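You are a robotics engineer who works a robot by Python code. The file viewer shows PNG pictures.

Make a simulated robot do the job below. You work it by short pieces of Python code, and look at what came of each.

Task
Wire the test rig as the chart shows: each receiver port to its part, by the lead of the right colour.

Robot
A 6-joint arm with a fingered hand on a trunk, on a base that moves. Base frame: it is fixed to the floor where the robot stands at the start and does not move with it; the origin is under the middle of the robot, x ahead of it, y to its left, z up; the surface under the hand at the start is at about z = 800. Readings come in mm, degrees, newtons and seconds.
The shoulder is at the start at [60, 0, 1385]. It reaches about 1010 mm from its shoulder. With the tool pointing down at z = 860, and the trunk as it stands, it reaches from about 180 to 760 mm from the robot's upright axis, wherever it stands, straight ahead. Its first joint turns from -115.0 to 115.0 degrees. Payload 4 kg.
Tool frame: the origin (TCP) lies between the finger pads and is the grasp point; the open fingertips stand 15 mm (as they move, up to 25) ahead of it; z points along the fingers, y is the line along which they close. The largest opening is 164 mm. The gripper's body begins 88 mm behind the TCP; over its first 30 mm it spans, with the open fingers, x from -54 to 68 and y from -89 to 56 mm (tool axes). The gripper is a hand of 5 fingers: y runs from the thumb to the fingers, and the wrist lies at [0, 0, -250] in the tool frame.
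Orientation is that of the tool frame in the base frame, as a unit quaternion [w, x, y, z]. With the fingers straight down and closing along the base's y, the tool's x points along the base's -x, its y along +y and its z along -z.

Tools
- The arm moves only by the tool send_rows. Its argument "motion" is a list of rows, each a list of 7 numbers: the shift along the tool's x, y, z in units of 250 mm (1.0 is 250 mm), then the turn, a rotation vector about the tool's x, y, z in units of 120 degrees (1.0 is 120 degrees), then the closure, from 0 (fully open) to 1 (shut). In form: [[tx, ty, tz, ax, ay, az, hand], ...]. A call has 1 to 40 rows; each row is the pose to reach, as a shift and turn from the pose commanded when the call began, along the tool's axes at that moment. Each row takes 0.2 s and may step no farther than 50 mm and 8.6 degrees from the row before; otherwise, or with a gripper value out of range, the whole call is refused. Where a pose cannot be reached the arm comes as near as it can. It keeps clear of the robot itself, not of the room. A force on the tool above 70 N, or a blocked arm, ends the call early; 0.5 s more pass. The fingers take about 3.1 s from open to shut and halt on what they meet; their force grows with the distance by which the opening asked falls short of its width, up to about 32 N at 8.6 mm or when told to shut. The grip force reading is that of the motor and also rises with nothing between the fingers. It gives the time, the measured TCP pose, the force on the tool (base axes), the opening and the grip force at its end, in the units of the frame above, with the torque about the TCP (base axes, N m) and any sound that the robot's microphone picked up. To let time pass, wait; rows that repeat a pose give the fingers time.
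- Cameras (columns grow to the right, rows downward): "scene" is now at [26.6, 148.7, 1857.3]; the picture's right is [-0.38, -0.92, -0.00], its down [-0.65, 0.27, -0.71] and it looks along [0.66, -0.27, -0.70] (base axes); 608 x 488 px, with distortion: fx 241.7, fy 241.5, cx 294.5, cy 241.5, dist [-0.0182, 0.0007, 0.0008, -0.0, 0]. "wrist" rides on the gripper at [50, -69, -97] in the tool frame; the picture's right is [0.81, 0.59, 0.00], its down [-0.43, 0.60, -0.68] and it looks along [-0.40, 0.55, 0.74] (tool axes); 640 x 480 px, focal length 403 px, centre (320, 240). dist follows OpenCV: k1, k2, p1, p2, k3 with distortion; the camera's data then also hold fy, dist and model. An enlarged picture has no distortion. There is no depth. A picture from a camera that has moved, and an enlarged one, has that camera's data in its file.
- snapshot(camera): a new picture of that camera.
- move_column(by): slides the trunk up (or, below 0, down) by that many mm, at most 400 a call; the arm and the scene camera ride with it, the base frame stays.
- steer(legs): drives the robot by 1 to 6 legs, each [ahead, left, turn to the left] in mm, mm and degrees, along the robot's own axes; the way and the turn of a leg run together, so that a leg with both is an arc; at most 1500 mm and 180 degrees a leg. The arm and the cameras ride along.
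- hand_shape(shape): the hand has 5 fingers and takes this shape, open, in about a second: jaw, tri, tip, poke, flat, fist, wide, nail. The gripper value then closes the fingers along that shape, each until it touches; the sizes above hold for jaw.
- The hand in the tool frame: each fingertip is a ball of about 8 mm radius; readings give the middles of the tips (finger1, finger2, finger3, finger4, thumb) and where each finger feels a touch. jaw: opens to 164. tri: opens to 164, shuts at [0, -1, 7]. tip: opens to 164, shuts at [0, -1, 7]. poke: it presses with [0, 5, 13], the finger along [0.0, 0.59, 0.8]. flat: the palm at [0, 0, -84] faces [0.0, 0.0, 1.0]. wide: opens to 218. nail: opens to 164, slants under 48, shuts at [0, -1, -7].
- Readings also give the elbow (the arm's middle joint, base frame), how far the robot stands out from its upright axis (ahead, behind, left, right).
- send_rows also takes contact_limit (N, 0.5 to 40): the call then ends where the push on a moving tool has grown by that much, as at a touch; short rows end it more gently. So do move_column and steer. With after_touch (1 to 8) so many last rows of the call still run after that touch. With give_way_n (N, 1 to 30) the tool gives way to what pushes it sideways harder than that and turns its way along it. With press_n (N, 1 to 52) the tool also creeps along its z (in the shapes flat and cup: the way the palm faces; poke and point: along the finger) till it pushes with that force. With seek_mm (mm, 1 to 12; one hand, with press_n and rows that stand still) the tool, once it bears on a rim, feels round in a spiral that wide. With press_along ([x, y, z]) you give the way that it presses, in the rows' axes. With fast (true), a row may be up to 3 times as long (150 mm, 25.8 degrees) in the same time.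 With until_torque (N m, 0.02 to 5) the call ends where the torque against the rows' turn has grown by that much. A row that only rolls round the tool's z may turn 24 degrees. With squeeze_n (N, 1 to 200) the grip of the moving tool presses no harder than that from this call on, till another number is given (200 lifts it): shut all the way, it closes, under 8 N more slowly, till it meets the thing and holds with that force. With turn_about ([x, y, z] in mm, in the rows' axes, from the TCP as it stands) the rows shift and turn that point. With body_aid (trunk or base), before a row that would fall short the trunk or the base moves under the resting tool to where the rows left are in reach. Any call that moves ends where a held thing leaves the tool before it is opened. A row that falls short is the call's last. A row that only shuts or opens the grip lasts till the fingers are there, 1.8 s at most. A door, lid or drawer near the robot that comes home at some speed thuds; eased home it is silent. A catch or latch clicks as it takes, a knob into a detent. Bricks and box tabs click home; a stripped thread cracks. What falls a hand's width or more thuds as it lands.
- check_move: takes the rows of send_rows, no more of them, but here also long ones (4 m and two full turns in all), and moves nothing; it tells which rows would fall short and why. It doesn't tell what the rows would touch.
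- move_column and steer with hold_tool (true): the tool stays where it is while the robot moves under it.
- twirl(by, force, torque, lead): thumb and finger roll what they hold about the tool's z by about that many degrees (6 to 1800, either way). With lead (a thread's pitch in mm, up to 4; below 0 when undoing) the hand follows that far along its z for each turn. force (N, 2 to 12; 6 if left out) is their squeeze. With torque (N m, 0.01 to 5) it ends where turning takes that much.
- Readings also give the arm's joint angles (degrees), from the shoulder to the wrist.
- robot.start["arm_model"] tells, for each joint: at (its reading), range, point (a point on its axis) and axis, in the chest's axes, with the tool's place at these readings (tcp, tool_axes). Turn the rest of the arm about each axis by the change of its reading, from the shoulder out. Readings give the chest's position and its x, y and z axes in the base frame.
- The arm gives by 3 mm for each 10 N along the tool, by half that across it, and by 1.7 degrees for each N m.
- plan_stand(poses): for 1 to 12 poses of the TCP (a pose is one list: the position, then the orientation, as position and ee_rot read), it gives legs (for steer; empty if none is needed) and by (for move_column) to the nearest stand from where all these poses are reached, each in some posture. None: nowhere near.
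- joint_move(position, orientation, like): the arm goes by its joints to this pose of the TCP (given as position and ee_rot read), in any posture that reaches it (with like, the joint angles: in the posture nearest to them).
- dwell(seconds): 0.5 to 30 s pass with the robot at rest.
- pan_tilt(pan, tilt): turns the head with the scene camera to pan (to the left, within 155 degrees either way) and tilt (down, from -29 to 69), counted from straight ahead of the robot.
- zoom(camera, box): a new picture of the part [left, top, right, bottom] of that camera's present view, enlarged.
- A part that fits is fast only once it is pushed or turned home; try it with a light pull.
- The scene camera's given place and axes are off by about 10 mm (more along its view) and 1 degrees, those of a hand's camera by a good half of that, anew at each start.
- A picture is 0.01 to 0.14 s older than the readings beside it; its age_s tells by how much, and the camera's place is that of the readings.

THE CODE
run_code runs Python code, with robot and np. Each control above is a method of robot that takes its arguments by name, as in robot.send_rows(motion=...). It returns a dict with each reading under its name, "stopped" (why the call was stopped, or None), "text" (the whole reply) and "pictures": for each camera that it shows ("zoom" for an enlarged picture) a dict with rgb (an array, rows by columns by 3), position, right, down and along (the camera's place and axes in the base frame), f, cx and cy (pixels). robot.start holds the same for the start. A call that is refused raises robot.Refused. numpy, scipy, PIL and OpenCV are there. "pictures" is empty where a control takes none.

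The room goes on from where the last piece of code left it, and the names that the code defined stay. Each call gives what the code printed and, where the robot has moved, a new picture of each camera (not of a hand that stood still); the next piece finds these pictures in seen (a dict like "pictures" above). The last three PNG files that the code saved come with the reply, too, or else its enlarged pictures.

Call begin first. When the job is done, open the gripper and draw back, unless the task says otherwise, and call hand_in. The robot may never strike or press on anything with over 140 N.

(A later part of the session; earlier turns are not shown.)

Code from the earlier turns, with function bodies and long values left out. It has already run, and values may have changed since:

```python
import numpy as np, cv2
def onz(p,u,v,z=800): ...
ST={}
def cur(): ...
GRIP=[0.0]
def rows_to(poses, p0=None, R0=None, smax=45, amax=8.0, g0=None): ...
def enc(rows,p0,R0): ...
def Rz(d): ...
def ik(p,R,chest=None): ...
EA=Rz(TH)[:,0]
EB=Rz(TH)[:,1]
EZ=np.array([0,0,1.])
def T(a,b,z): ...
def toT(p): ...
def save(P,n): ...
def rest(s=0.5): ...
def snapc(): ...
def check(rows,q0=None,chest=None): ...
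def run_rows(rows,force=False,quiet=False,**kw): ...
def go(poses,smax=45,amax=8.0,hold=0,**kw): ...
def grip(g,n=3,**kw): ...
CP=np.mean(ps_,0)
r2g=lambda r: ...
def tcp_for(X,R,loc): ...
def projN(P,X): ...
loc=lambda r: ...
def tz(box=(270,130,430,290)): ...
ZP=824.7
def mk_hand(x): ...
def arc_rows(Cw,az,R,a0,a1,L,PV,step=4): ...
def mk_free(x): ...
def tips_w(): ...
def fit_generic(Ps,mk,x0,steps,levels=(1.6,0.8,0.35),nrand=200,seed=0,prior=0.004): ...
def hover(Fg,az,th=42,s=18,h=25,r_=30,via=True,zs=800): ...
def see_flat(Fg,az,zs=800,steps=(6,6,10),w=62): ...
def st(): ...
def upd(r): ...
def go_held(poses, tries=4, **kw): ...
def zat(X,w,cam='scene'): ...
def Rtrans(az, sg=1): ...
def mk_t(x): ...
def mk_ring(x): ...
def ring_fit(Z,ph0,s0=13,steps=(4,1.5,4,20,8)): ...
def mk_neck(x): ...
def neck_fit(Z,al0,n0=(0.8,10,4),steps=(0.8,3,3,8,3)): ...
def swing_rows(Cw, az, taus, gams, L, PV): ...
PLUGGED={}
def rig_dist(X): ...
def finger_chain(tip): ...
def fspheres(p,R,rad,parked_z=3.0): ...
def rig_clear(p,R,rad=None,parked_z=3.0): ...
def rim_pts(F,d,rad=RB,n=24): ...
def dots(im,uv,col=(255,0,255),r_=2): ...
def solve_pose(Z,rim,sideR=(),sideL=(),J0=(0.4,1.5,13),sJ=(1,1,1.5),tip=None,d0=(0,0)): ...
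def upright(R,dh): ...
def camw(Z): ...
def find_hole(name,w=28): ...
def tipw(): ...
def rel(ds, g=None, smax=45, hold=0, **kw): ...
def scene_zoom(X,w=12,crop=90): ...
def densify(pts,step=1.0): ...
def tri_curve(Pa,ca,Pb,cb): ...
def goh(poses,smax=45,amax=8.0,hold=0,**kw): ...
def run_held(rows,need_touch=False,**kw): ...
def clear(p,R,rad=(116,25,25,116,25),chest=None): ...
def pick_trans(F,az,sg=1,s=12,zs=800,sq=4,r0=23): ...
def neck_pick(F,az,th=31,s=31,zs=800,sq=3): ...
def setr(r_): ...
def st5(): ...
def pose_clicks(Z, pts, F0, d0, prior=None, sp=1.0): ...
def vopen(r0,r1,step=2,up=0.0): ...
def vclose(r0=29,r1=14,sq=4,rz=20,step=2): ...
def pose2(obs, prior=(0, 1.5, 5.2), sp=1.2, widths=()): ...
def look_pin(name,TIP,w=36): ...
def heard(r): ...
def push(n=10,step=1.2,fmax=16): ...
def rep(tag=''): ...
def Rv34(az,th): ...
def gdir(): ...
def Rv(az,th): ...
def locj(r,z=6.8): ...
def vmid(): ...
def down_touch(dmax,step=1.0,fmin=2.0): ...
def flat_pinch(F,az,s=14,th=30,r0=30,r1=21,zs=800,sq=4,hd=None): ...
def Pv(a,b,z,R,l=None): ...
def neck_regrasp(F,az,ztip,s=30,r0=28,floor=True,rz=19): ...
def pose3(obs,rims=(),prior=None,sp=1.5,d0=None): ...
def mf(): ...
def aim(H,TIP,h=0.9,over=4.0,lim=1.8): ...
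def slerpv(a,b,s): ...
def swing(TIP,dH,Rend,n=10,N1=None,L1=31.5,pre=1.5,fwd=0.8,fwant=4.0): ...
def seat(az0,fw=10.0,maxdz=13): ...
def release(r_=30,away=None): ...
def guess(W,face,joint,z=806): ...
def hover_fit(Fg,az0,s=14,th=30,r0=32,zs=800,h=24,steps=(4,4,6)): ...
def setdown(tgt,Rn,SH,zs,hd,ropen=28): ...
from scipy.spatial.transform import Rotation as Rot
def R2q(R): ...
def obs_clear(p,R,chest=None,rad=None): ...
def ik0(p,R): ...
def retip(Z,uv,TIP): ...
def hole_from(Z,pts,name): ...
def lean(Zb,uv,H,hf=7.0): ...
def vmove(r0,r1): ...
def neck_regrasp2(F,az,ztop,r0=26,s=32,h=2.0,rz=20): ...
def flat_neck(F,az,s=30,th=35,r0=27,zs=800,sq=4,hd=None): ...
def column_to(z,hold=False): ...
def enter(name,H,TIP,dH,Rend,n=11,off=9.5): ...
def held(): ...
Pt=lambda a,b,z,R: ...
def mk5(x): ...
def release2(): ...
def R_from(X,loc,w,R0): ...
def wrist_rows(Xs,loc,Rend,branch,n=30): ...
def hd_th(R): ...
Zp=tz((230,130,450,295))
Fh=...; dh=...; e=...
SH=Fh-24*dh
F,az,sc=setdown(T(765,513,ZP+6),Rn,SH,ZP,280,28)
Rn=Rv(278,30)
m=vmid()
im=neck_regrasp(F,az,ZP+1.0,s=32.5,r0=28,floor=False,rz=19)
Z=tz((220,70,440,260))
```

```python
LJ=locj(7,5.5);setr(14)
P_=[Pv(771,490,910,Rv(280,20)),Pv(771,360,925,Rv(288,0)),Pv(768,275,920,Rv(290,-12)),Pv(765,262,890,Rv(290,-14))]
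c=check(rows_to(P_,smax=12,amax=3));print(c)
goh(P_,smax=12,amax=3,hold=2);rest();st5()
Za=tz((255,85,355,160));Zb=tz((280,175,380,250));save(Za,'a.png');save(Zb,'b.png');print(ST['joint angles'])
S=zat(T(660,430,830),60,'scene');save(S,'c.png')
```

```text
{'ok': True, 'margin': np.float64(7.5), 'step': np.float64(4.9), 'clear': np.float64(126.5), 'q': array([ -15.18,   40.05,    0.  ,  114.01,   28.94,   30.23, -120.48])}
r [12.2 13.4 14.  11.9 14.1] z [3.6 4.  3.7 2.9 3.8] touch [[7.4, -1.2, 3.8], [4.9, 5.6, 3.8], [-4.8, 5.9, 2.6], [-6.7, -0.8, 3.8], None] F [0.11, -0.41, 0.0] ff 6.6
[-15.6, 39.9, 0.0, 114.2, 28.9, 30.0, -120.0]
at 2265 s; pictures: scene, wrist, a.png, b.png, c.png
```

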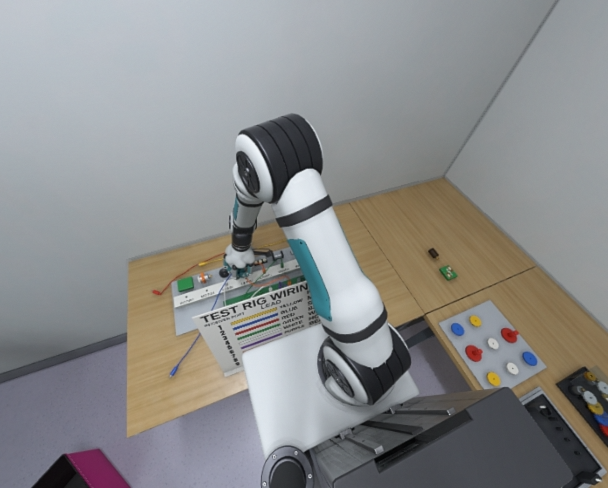

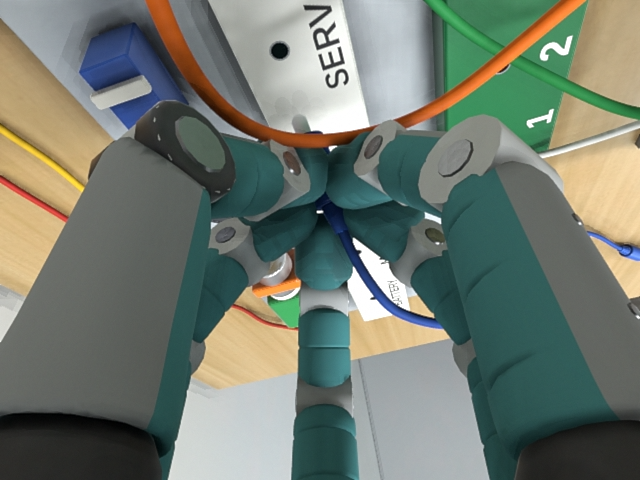

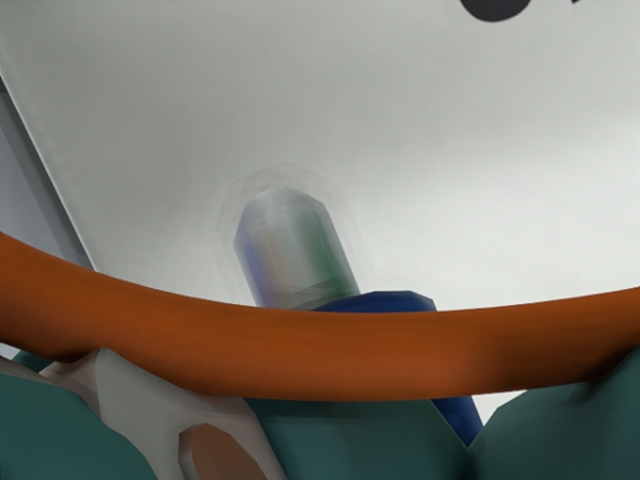

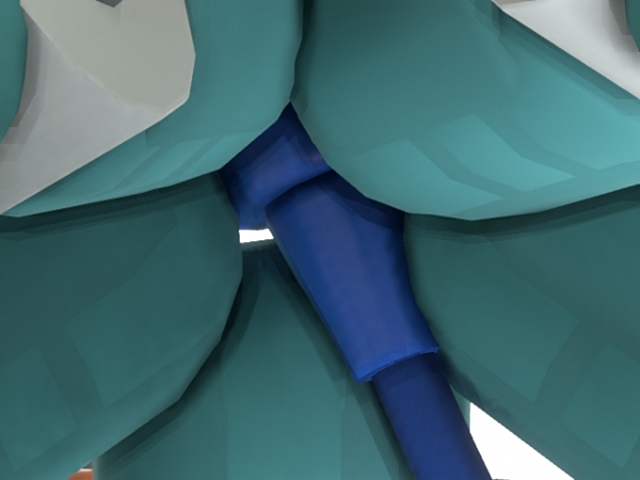

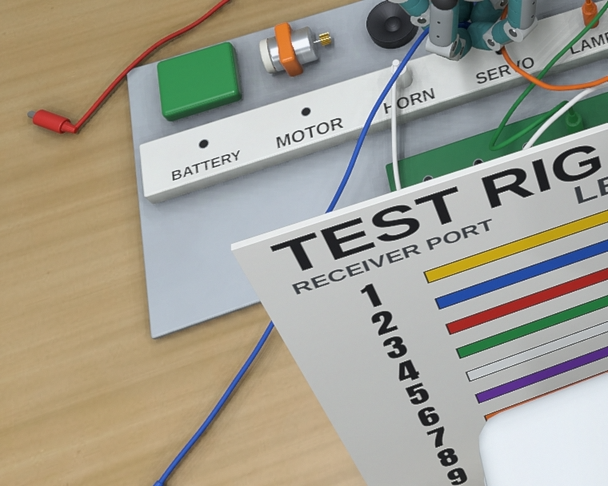

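```python
F,d=pose3([(Za,6.9,(284,235)),(Zb,-34,(398,364))],prior=[0,6.0,3.5],sp=1.0)
TIP=F+6.9*d;dH=d
p,R=cur();print(toT(R@d),toT(p+R@TIP))
H,im=find_hole('SERVO',w=24);save(im,'b.png')
t=H+EZ*10-(p+R@TIP);print(toT(t))
P_=[(p+t*[0.5,0.5,0.7],R,None),(p+t,R,None)];c=check(rows_to(P_,smax=4));print(c)
if c['ok']:
    rel([t*[0.5,0.5,0.7],t],smax=4,hold=2);rest();st5()
    Z,W,H2=look_pin('SERVO',TIP);print(toT(H2-H))
```

```text
F [  1.59 -13.52  24.56] d [ 0.05 -0.68  0.73] tilt 43.0 tip [  1.94 -18.21  29.6 ] J [-0.13  9.61 -0.31] res 0.1
[ 0.12 -0.47 -0.87] [767.82 245.14 858.87]
hole SERVO [-0.44 -0.32  3.25] 0.66
[  1.83  -7.12 -24.18]
{'ok': True, 'margin': np.float64(33.1), 'step': np.float64(0.8), 'clear': np.float64(163.8), 'q': array([ -14.64,   43.66,    0.  ,  112.88,   30.77,   28.21, -123.24])}
r [12.2 13.4 14.  11.9 14.1] z [3.6 4.  3.7 2.9 3.8] touch [[6.6, -0.8, 4.4], [4.7, 6.6, 3.1], [-5.4, 5.7, 3.3], [-7.2, -0.8, 4.1], None] F [0.03, 0.07, 0.43] ff 6.6
hole [-0.19  0.15] 0.58 tip px [323.54 308.82]
[0.26 0.47 0.  ]
at 2268 s; pictures: scene, wrist, b.png, a.png
```

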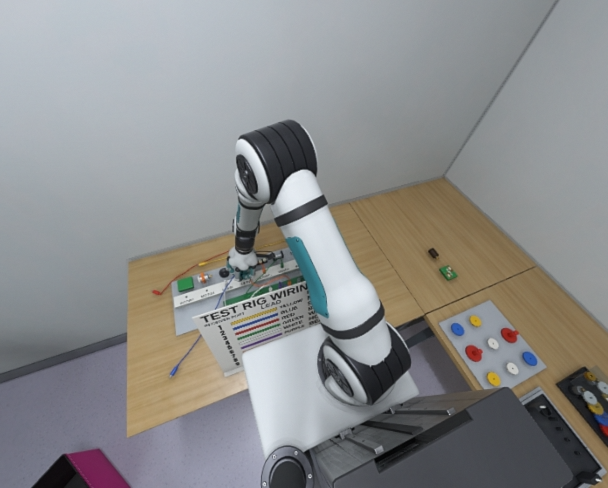

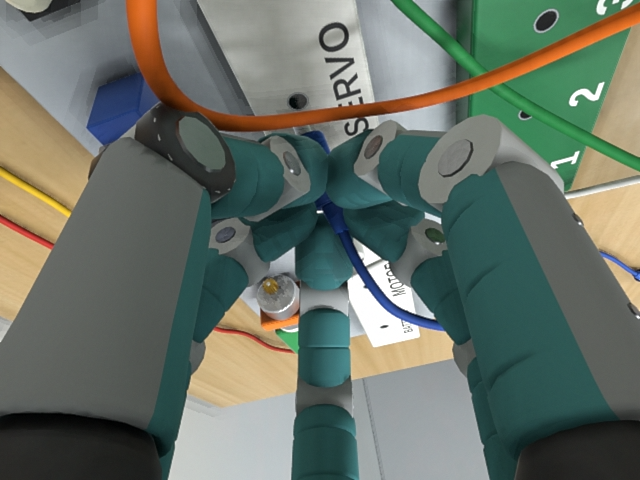

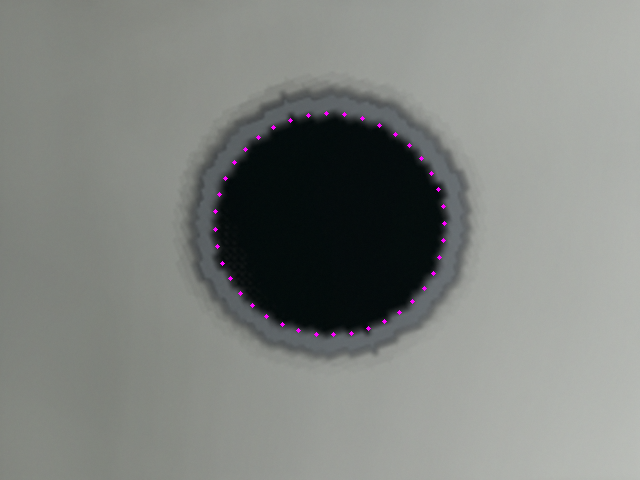

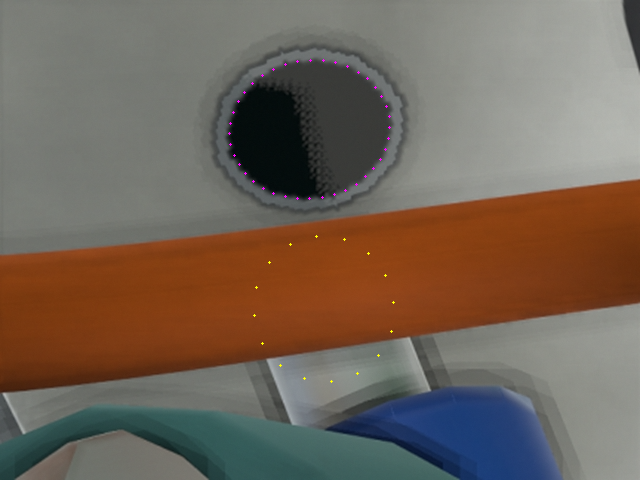

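```python
H=H2
grip(1.0,n=2,squeeze_n=5)
Zh,Zb=enter('SERVO',H,TIP,dH,Rv(290,-5),n=11,off=5)
```

```text
t [ -0.36   0.02 -11.18] los 38.0
along 0.8 [-0.37  1.21  2.65]
hole [-0.61  1.05] 0.45 tip px [323.54 308.82]
L0 33.0 N0 [0.27 4.21 5.5 ]
1 [-0.3  1.   1.7] 0.7 [] stopped in row 2: the held thing left th
2 [0.2 1.6 2.7] 1.0 [] 
3 [0.2 0.6 1.3] 1.8 [] stopped in row 2: the held thing left th
4 [-0.9  1.5  1.1] 2.6 [] stopped in row 2: the held thing left th
5 [-0.1  2.   3.1] 2.9 [] 
6 [-1.   1.1  3.8] 2.9 [] 
7 [-0.   1.5  3.2] 3.2 [] 
8 [-0.5  1.6  3. ] 3.5 [] 
9 [-0.3  1.1  3.4] 3.6 [] 
10 [-1.   2.5  4.2] 3.6 [] 
11 [0.1 0.7 3.4] 3.7 [] 
r [11.2 12.2 11.6 11.1 13.5] z [2.6 3.8 3.7 3.  3.9] touch [None, [4.9, 4.7, 6.6], [-5.5, 5.7, 7.5], None, None] F [0.3, 0.6, 3.4] ff 5.1
at 2281 s; pictures: scene, wrist, a.png, b.png, c.png
```

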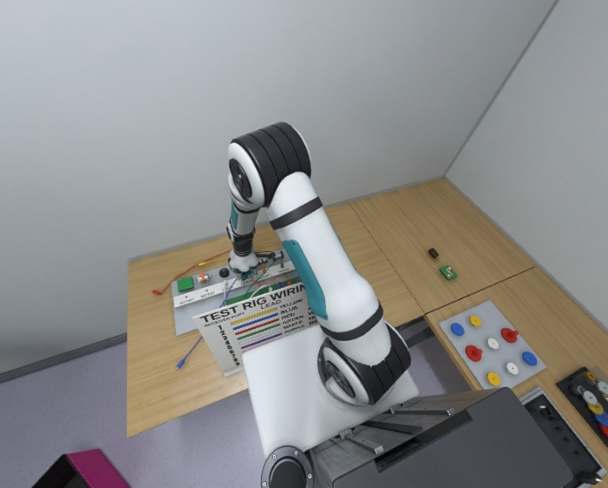

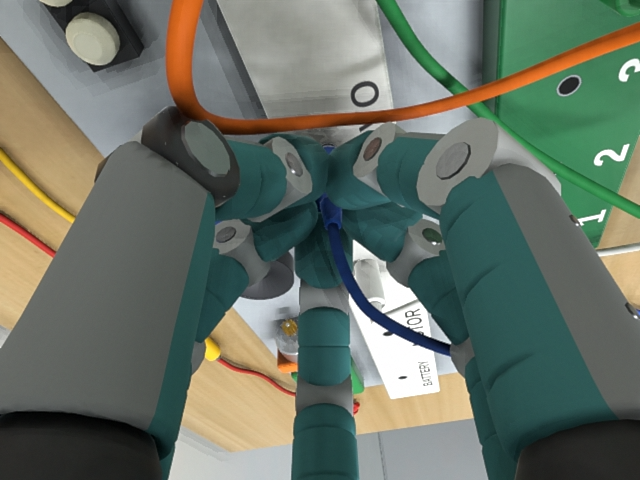

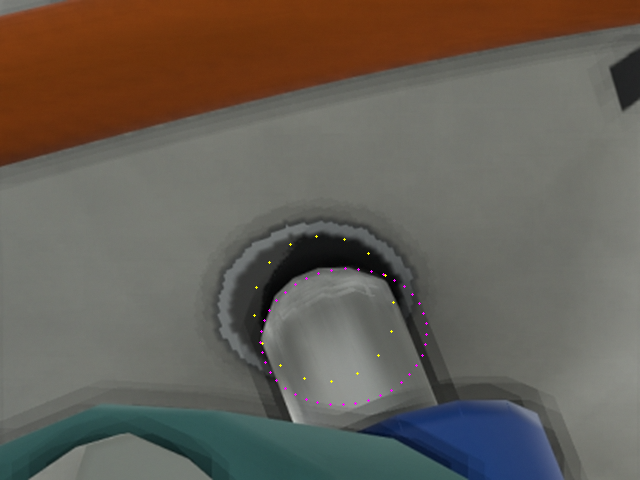

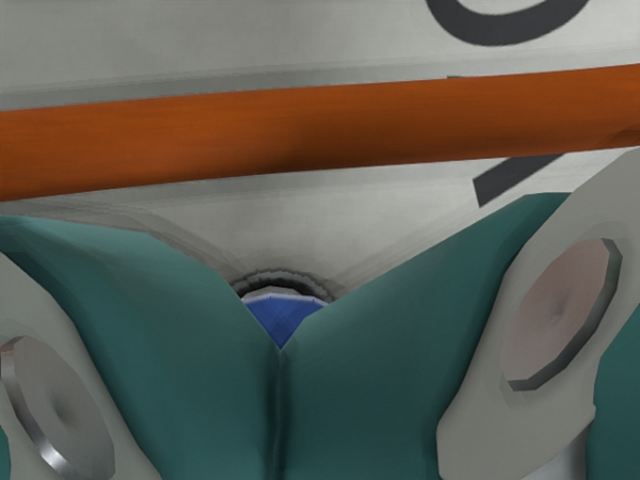

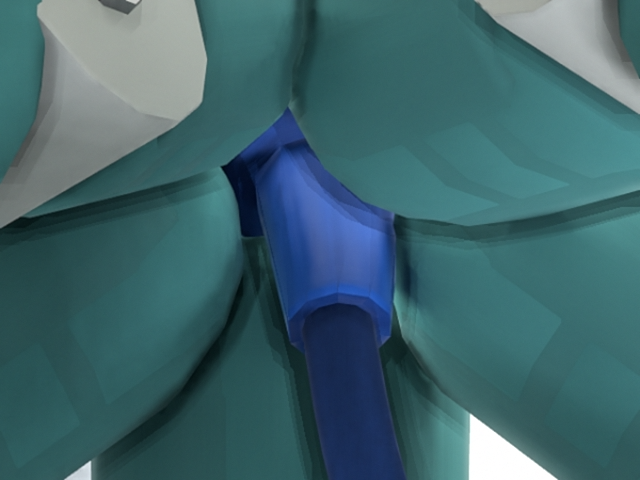

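```python
W=camw(Zh);print(projN(W,H))
Hh=onz(W,280,270+52,ZP);print(toT(Hh-H))
e=lean(Zb,(340,333),(Hh+H)/2);rel([-e*0.78-EZ],smax=2,hold=2)
ok=seat(290,fw=10,maxdz=18);st5()
Zh=tz((285,100,385,175));save(Zh,'a.png')
```

```text
[278.01 345.17]
[-0.52 -1.62  0.01]
joint off [ 0.92 -2.22  0.  ] deg 3.2
(0, 0) 5.3 [-0.6  1.1  6.3] True
seated [-1.   0.4 10.3] [771.16 236.93 847.54]
r [11.2 12.2 11.6 11.9 13.5] z [2.6 3.8 3.7 3.5 3.9] touch [[5.9, -1.8, 4.8], [5.0, 5.3, 6.7], [-5.8, 5.3, 6.9], [-6.6, -2.4, 4.2], None] F [-0.8, 0.7, 10.3] ff 4.8
at 2287 s; pictures: scene, wrist, a.png
```

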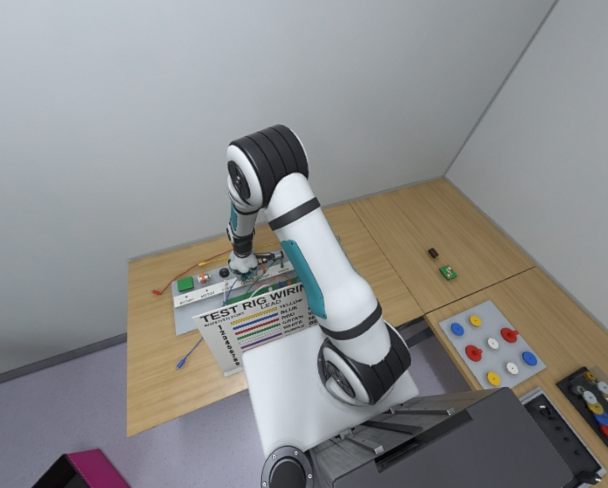

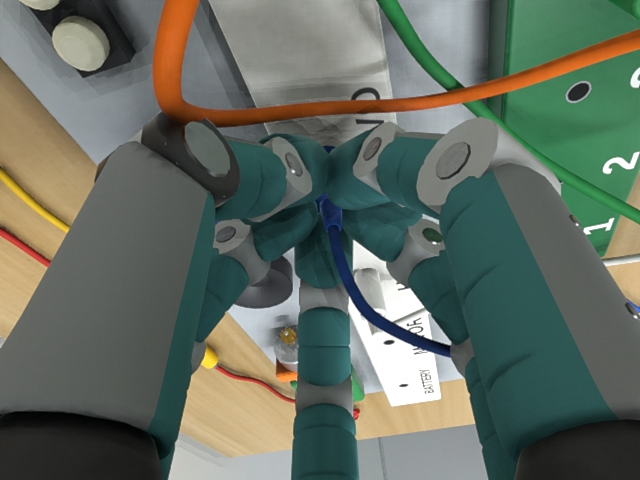

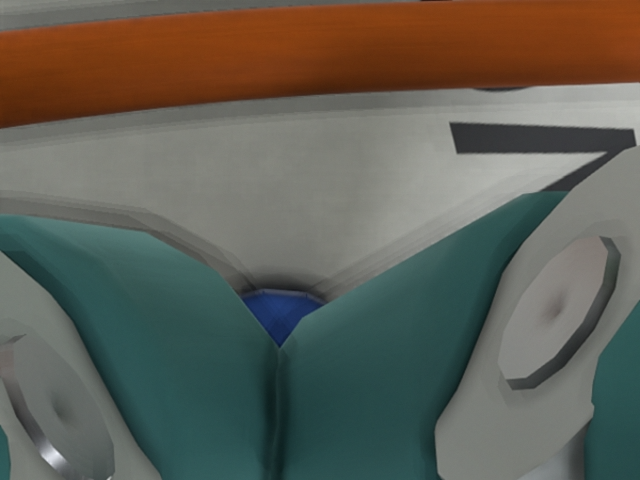

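```python
PLUGGED['SERVO']='blue';rel([EZ*3]);release(26)
P_=[(T(750,330,1040),Rv(230,5),None),(T(680,520,1030),Rv(170,15),None),(T(570,520,930),Rv(155,25),r2g(40))]
print(check(rows_to(P_)))
go(P_,hold=2);setr(40);rest()
W=snapc();save(W,'a.png')
```

```text
r [27.  26.  26.1 26.2 26. ] z [6.9 7.  5.8 6.4 6.2] touch None F [-0.02, -0.02, 0.84] ff 0.2
r [27.  27.1 26.1 26.2 26. ] z [6.9 7.5 5.8 6.4 6.2] touch None F [0.16, -0.15, 0.4] ff 0.1
{'ok': True, 'margin': np.float64(19.4), 'step': np.float64(11.9), 'clear': np.float64(68.0), 'q': array([-50.68,  42.08,   0.  , 104.41,  34.93,  45.63,  48.27])}
at 2301 s; pictures: scene, wrist, a.png
```

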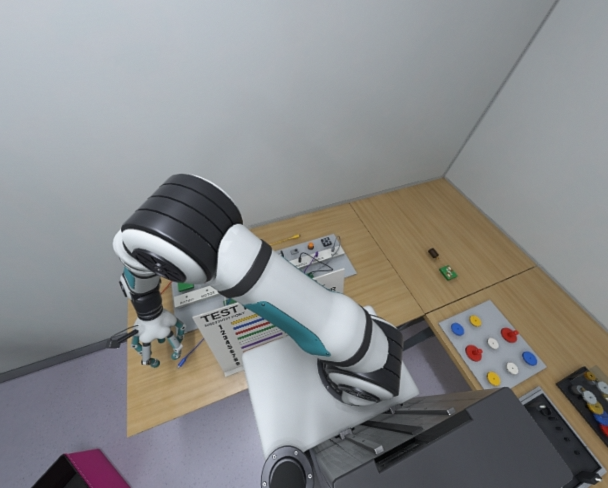

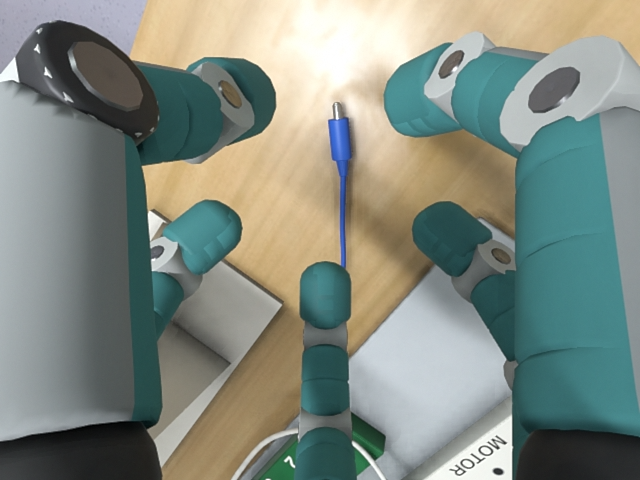

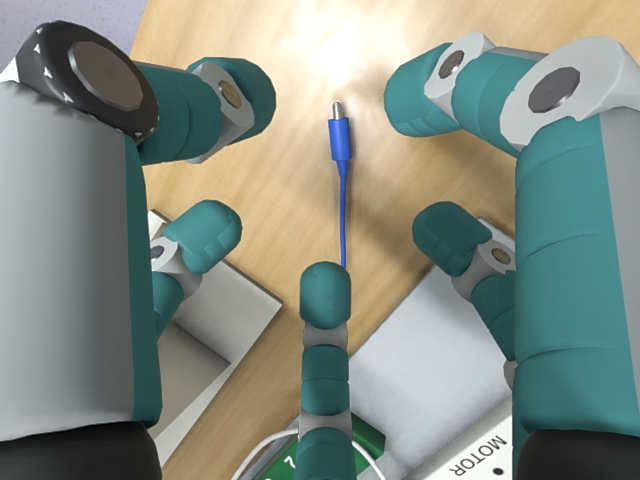

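```python
Fg,az=guess(W,(338,119),(343,174),806);print(toT(Fg),az)
for hd in (az,az+10,az+20,az+28):
  for th in (30,22):
    Rp=Rv(hd,th);X=Fg-Rz(az)@EA*16;X[2]=808;p_=tcp_for(X,Rp,locj(29))
    print(round(hd),th,round(clear(p_,Rp,(29,)*5),1),round(clear(p_+EZ*30,Rp,(29,)*5),1),ik(p_,Rp)[0].round(0))
```

```text
[542.14 520.46 806.  ] 128.8232874929573
129 30 0.2 6.8 [-51.  52.   0. 112.  75.  30.  31.]
129 22 5.6 12.7 [-55.  51.   0. 111.  64.  24.  46.]
139 30 14.6 23.2 [-51.  54.   0. 108.  64.  34.  33.]
139 22 14.7 23.4 [-55.  52.   0. 109.  55.  27.  45.]
149 30 28.8 37.7 [-51.  55.   0. 105.  54.  38.  34.]
149 22 24.5 34.6 [-55.  53.   0. 107.  47.  31.  43.]
157 30 38.9 47.3 [-51.  56.   0. 102.  47.  41.  33.]
157 22 32.6 43.7 [-55.  53.   0. 105.  41.  34.  41.]
at 2301 s; pictures: none, as the robot has not moved
```

```python
Rp=Rv(145,30);setr(29);X=Fg-Rz(az)@EA*16;X[2]=808
cx=Rp@CP;cx[2]=0;cx/=np.linalg.norm(cx)
go([(tcp_for(X+EZ*26+cx*11,Rp,locj(29)),Rp,r2g(29))],smax=20,hold=3);rest()
F,az,sc,im=see_flat(Fg,az,zs=800,steps=(5,5,8),w=70);print(toT(F),az,sc);save(im,'a.png')
if sc>0.3:
    flat_pinch(F,az,s=16,th=30,r0=29,zs=800,hd=143)
    rel([EZ*5,EZ*15+EA*5-EB*5],smax=5,hold=2);st5();print(held())
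    Zp=tz((230,130,450,295));save(Zp,'b.png')
```

```text
[541.69 520.21 806.  ] 129.5320003159924 0.49842135339452087
rig [17.47  1.26  1.26 17.47 27.49]
err [1.76 0.5 ]
down 5.0 [551.94 506.11 809.17]
r [29.1 28.2 29.1 28.4 28.2] z [5.5 5.2 6.  6.3 6.5] touch [None, [12.4, 23.5, 14.8], [-12.4, 25.3, 15.6], None, None] F [-0.3, -0.3, 1.7] ff 0.1
None
r [17.6 18.1 19.4 17.8 18.3] z [4.2 4.1 4.5 3.7 4.8] touch [None, [6.7, 13.9, 7.5], [-6.0, 15.8, 5.9], None, None] F [0.0, -0.2, -0.2] ff 4.0
r [17.6 18.1 19.4 17.8 18.3] z [4.2 4.1 4.5 3.7 4.8] touch [None, [6.7, 14.3, 6.6], [-6.4, 16.2, 5.7], None, None] F [-0.23, 0.18, 0.12] ff 4.3
True
at 2323 s; pictures: scene, wrist, a.png, b.png
```

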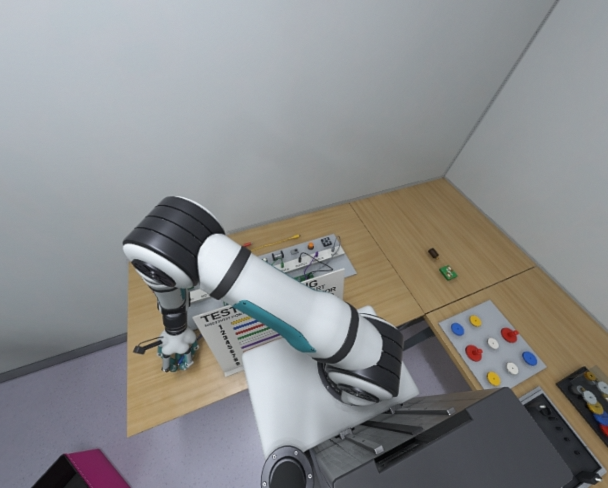

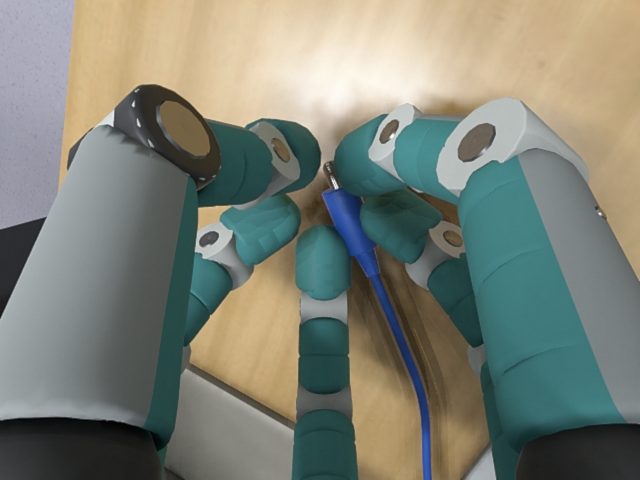

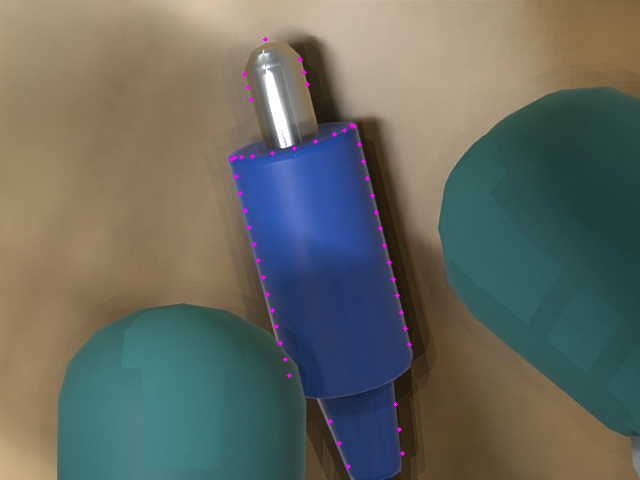

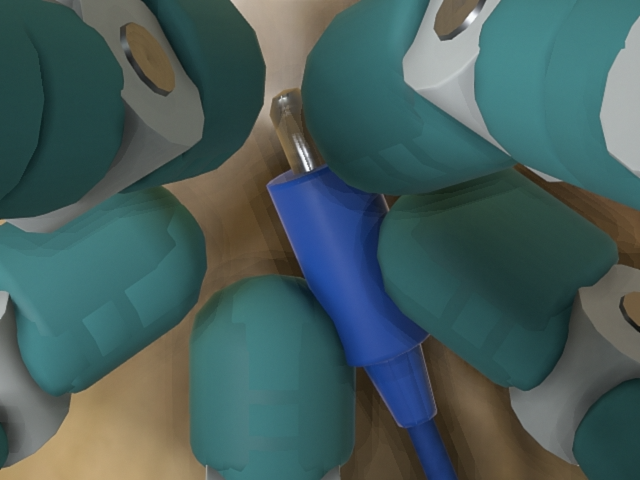

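```python
LJ=locj(18,5.5);setr(18)
goh([Pv(620,510,880,Rv(128,26))],smax=14,amax=4,hold=1)
Rn=Rv(10,24)
rows=wrist_rows([T(700,490,885),T(748,448,862)],LJ,Rn,1,n=34);c=check(rows);print(c);print([hd_th(r[1]) for r in rows[::4]])
if c['ok']:
    run_held(rows+[rows[-1]]*2);rest();st5();print(ST['joint angles'],hd_th(cur()[1]))
    Zp=tz((230,130,450,295));save(Zp,'a.png')
    S=zat(T(690,400,830),45,'scene');save(S,'b.png')
```

```text
wrist [52. 34. 52.] -> [108. -15. 107.]
{'ok': True, 'margin': np.float64(32.5), 'step': np.float64(1.9), 'clear': np.float64(46.4), 'q': array([-47.96,  45.9 ,   0.  , 109.94, 107.57, -15.17, 107.35])}
[(124, 26, 26), (110, 26, 26), (96, 25, 25), (82, 24, 24), (68, 24, 24), (54, 24, 24), (41, 23, 23), (27, 23, 23), (13, 24, 24)]
Traceback (most recent call last):
  File "code356", line 6, in <module>
    run_held(rows+[rows[-1]]*2);rest();st5();print(ST['joint angles'],hd_th(cur()[1]))
    ~~~~~~~~^^^^^^^^^^^^^^^^^^^
  File "code95", line 8, in run_held
    try: r=run_rows(rows,quiet=True,**kw);msg=r['stopped']
           ~~~~~~~~^^^^^^^^^^^^^^^^^^^^^^
  File "code21", line 34, in run_rows
    if oor: raise Halt(r[oor[0]])
            ^^^^^^^^^^^^^^^^^^^^^
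Halt: row 24 (row 24: the arm can't take that pose from this posture; short by 4.0 mm and 3.0 degrees)
at 2332 s; pictures: scene, wrist
```

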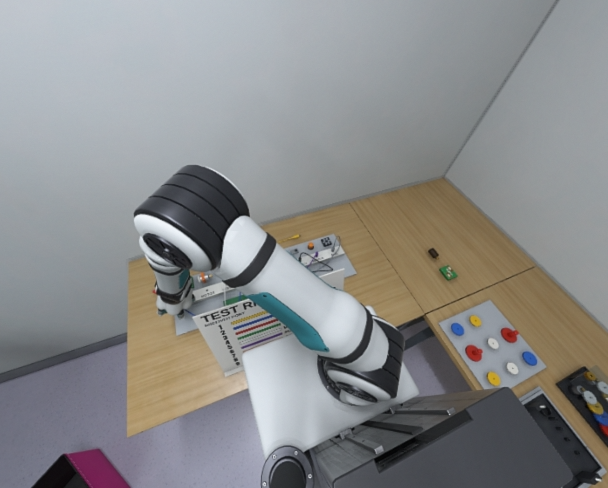

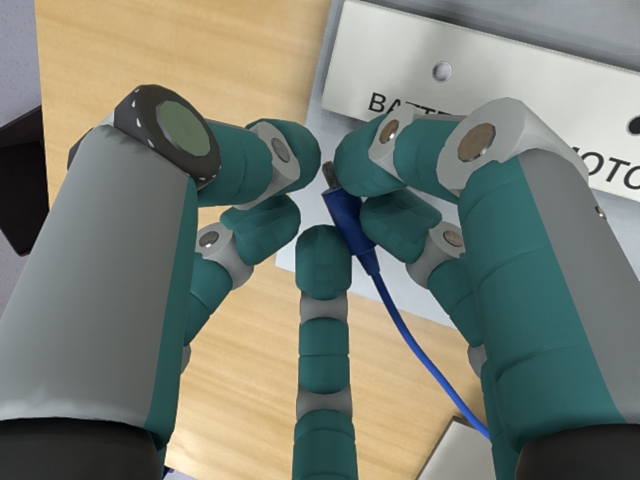

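```python
rest();st5();print(ST['joint angles'],hd_th(cur()[1]),toT(cur()[0]));print([q.round(0) for q in ik(*cur())])
```

```text
r [17.6 18.1 19.4 17.8 18.3] z [4.2 4.1 4.5 3.7 4.8] touch [None, [6.2, 14.3, 6.8], [-6.3, 15.3, 5.5], None, None] F [-0.22, 0.17, -0.31] ff 4.1
[-46.6, 42.1, 0.0, 114.0, 79.4, 0.6, 99.7] (48, 24, 24) [721.05 485.46 888.2 ]
[array([-47.,  42.,   0., 114., 122.,   1.,  58.]), array([ -47.,   42.,    0.,  114.,  -58.,   -1., -122.])]
at 2335 s; pictures: scene, wrist
```

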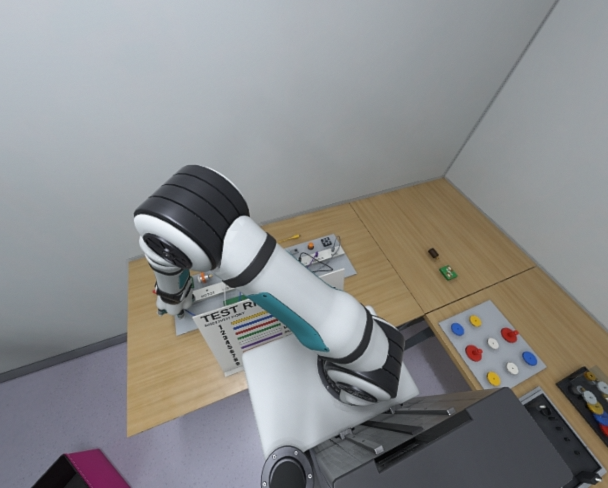

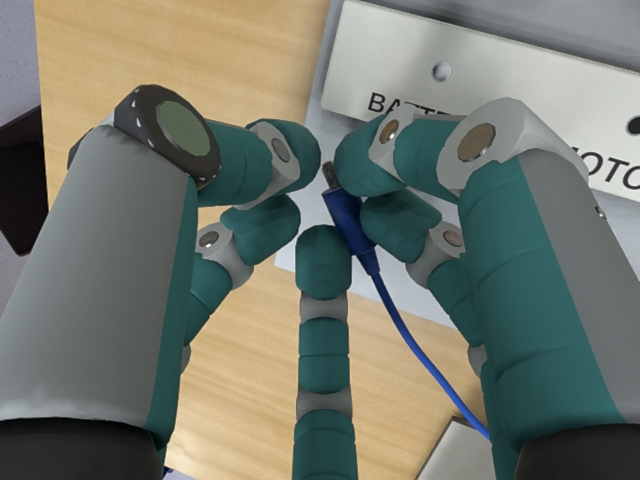

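```python
def wrist_rows(Xs,loc,Rend,branch,n=30,w0=None):
    p,R=cur();w0=np.array(ST['joint angles'][4:]) if w0 is None else np.array(w0,float)
    q1=ik(tcp_for(Xs[-1],Rend,loc),Rend)[branch]
    P=np.array([p+R@loc]+list(Xs));L=np.r_[0,np.cumsum(np.linalg.norm(np.diff(P,axis=0),axis=1))];rows=[]
    for i in range(1,n+1):
        s=i/n;X=np.array([np.interp(s*L[-1],L,P[:,k]) for k in range(3)]);w=w0+(q1[4:]-w0)*s
        if abs(w[1])<2.6 and i<n: continue
        R=R_from(X,loc,w,R) if i<n else Rend
        rows.append((tcp_for(X,R,loc),R,GRIP[0]))
    print('wrist',w0.round(0),'->',q1[4:].round(0));return rows
Rn=Rv(10,24)
rows=wrist_rows([T(748,448,862)],LJ,Rn,1,n=10,w0=(79.4,-3.5,99.7))
pm,Rm=cur();print([round(np.degrees(np.linalg.norm(Rot.from_matrix(a.T@b[1]).as_rotvec())),1) for a,b in zip([Rm]+[r[1] for r in rows],rows)]);print(check(rows))
print(robot.check_move(motion=enc(rows,pm,Rm))['text'][:400])
```

```text
wrist [ 79.  -4. 100.] -> [108. -15. 107.]
[np.float64(4.8), np.float64(3.8), np.float64(3.8), np.float64(3.8), np.float64(3.8), np.float64(3.8), np.float64(3.8), np.float64(3.8), np.float64(3.9), np.float64(3.9)]
{'ok': True, 'margin': np.float64(32.7), 'step': np.float64(5.3), 'clear': np.float64(38.3), 'q': array([-47.97,  45.92,   0.  , 109.91, 107.62, -15.18, 107.3 ])}
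every row is in reach
fingertips at the last pose, as now bent (base frame): [[873.0, 139.0, 872.0], [856.0, 146.0, 864.0], [860.0, 169.0, 864.0], [879.0, 171.0, 872.0], [889.0, 152.0, 877.0]]
at 2337 s; pictures: scene, wrist
```

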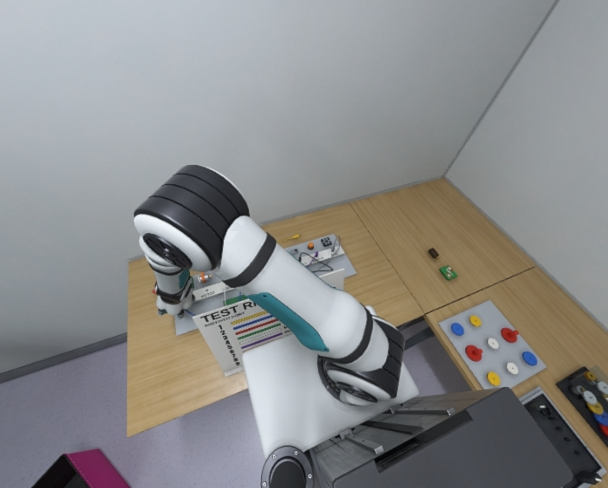

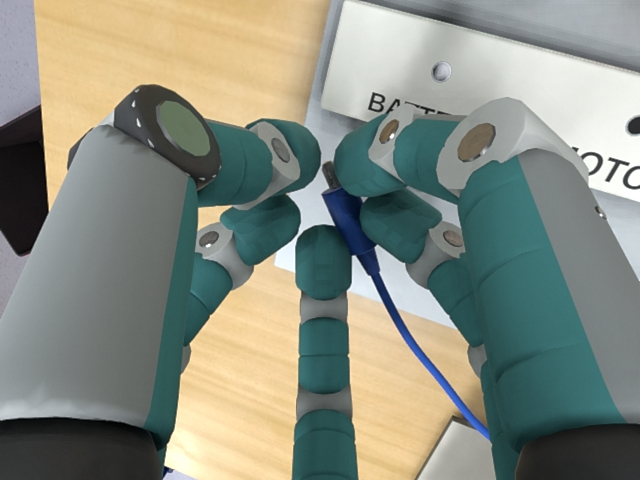

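```python
run_held(rows+[rows[-1]]*2);rest();st5();print(ST['joint angles'],hd_th(cur()[1]))
Zp=tz((230,130,450,295));save(Zp,'a.png')
S=zat(T(690,400,830),45,'scene');save(S,'b.png')
```

```text
r [17.6 18.1 19.4 17.8 18.3] z [4.2 4.1 4.5 3.7 4.8] touch [None, [6.3, 14.3, 6.2], [-6.1, 15.9, 5.9], None, None] F [-0.05, 0.09, -0.07] ff 3.9
[-47.9, 45.9, 0.0, 109.7, 108.4, -15.3, 106.1] (10, 24, 24)
at 2342 s; pictures: scene, wrist, a.png, b.png
```

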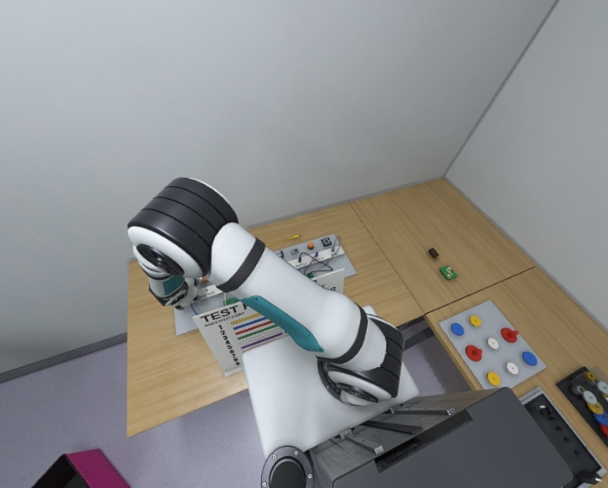

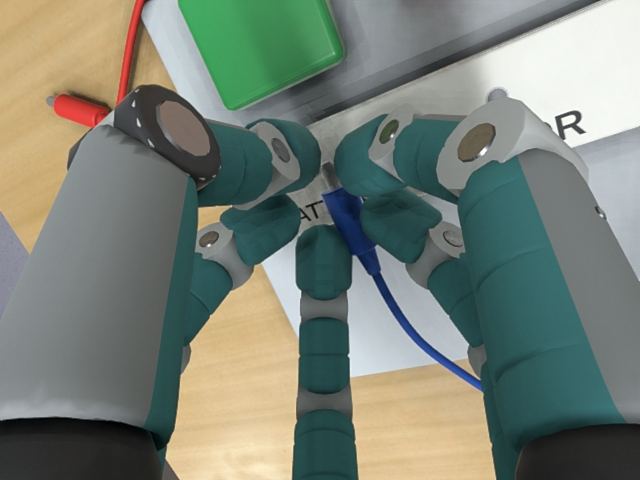

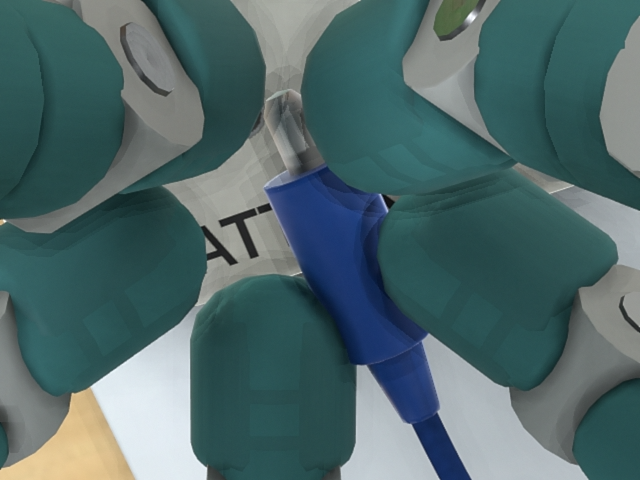

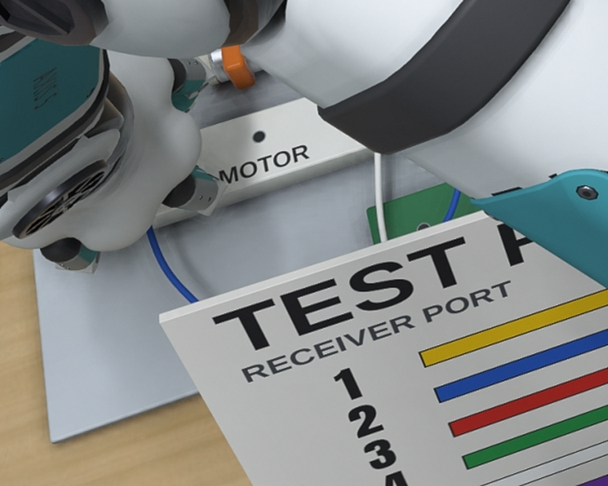

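```python
Fh,dh,e=pose_clicks(Zp,[(0,(297,177)),(-24,(391,347)),(-34,(421,415))],[0,0,12],-gdir()*0.9+[0,0,.4],prior=[0,15,6],sp=0.7);SH=Fh-24*dh;print(Fh,dh,e,SH)
Rn=Rv(16,22);print(toT(Rn@dh))
rows=wrist_rows([tcp_for(T(740,430,ZP+20),Rn,SH)+Rn@LJ],LJ,Rn,1,n=6);c=check(rows);print(c)
if c['ok']:
    run_held(rows+[rows[-1]])
    F,az,sc=setdown(T(740,430,ZP+6),Rn,SH,ZP,12,28);print(ST['joint angles'])
```

```text
[ 1.99  1.18 11.26] [ 0.1  -0.93  0.34] 0.6262205959970465 [-0.3  23.59  3.  ]
[0.98 0.18 0.03]
wrist [108. -15. 106.] -> [103. -11. 104.]
{'ok': True, 'margin': np.float64(36.2), 'step': np.float64(0.9), 'clear': np.float64(50.3), 'q': array([-45.13,  47.12,   0.  , 110.84, 103.09, -10.75, 104.05])}
down 6.0 [748.88 432.   834.16]
r [16.5 17.2 17.4 15.3 17.5] z [3.9 3.9 4.1 3.5 5.1] touch [None, [5.9, 11.6, 6.4], [-5.7, 13.6, 5.5], None, None] F [-1.6, 0.2, 3.3] ff 4.1
None
r [27.9 28.6 26.8 27.  27.3] z [6.4 5.6 5.9 5.5 5.4] touch None F [-0.49, -0.07, 0.16] ff 0.1
fit [762.65 440.97 830.7 ] 20.0 0.42 [750.63 432.65 834.96]
[-44.7, 48.9, 0.0, 108.8, 103.7, -10.8, 102.9]
at 2355 s; pictures: scene, wrist, a.png
```

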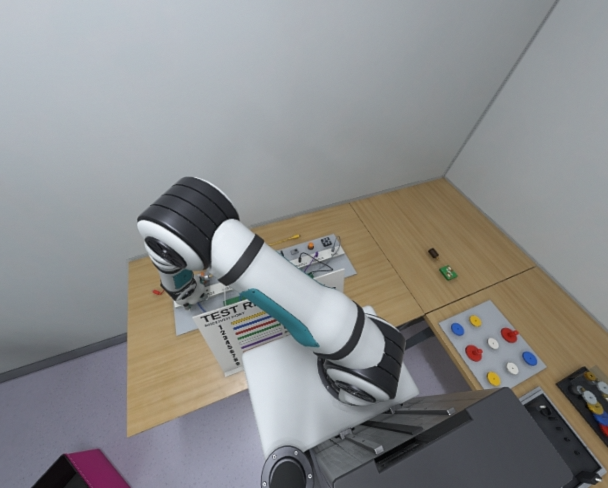

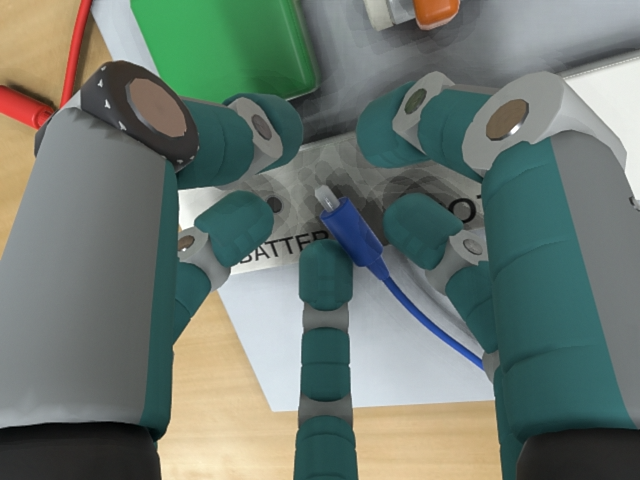

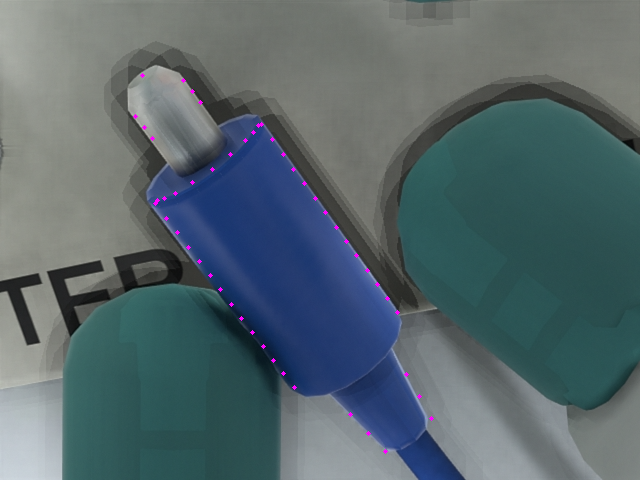

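```python
Rn=Rv(8,28);m=vmid()
rows=wrist_rows([T(*m)+EZ*2-EA*5],locj(28),Rn,1,n=7);c=check(rows);print(c);run_rows(rows+[rows[-1]])
X=F-Rz(az)@EA*32.5;X[2]=825;p_=tcp_for(X,Rn,locj(28));setr(28);print(clear(p_,Rn,(28,)*5),rig_clear(p_,Rn))
im=neck_regrasp(F,az,ZP,s=32.5,r0=28,floor=False,rz=19);save(im,'a.png')
grip(1.0,n=4,squeeze_n=4);st5()
Z=tz((220,100,440,290));save(Z,'b.png');print(vmid())
rel([EZ*4,EZ*10],smax=3,hold=1);grip(1.0,n=5,squeeze_n=6.5);rel([EZ*12],smax=3,hold=2);rest();st5()
Z=tz((220,70,440,260));save(Z,'c.png')
```

```text
wrist [104. -11. 103.] -> [ 82. -18. 135.]
{'ok': True, 'margin': np.float64(35.3), 'step': np.float64(4.5), 'clear': np.float64(27.9), 'q': array([-47.94,  48.45,   0.  , 111.7 ,  82.23, -17.68, 134.66])}
13.540536978421699 [ 7.26  0.75  5.33  7.26 16.34]
at [731.55 428.22 823.97] want [732.12 429.83 830.7 ]
None
r [12.6 16.1 15.1 18.4 16.9] z [3.3 5.1 5.2 5.6 6.4] touch [None, [2.8, 11.5, 2.4], [-5.9, 7.7, 5.0], [-12.4, -4.5, 10.2], [-3.0, -13.9, 10.7]] F [0.7, 0.4, 3.5] ff 3.9
r [12.6 16.1 15.1 18.4 16.9] z [3.3 5.1 5.2 5.6 6.4] touch [None, [2.3, 12.6, 2.3], [-5.8, 7.8, 4.9], [-13.2, -5.6, 9.8], [-3.1, -14.0, 9.1]] F [0.86, -0.08, 2.89] ff 3.6
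[730.47 428.32 826.92]
r [11.3 14.7 16.8 16.1 15. ] z [4.1 5.2 5.  5.4 6.4] touch [None, [3.9, 9.3, 3.7], [-6.4, 8.8, 6.1], [-10.1, -3.9, 8.3], [-2.9, -15.5, 13.1]] F [0.22, -0.09, 0.02] ff 4.4
at 2367 s; pictures: scene, wrist, a.png, b.png, c.png
```

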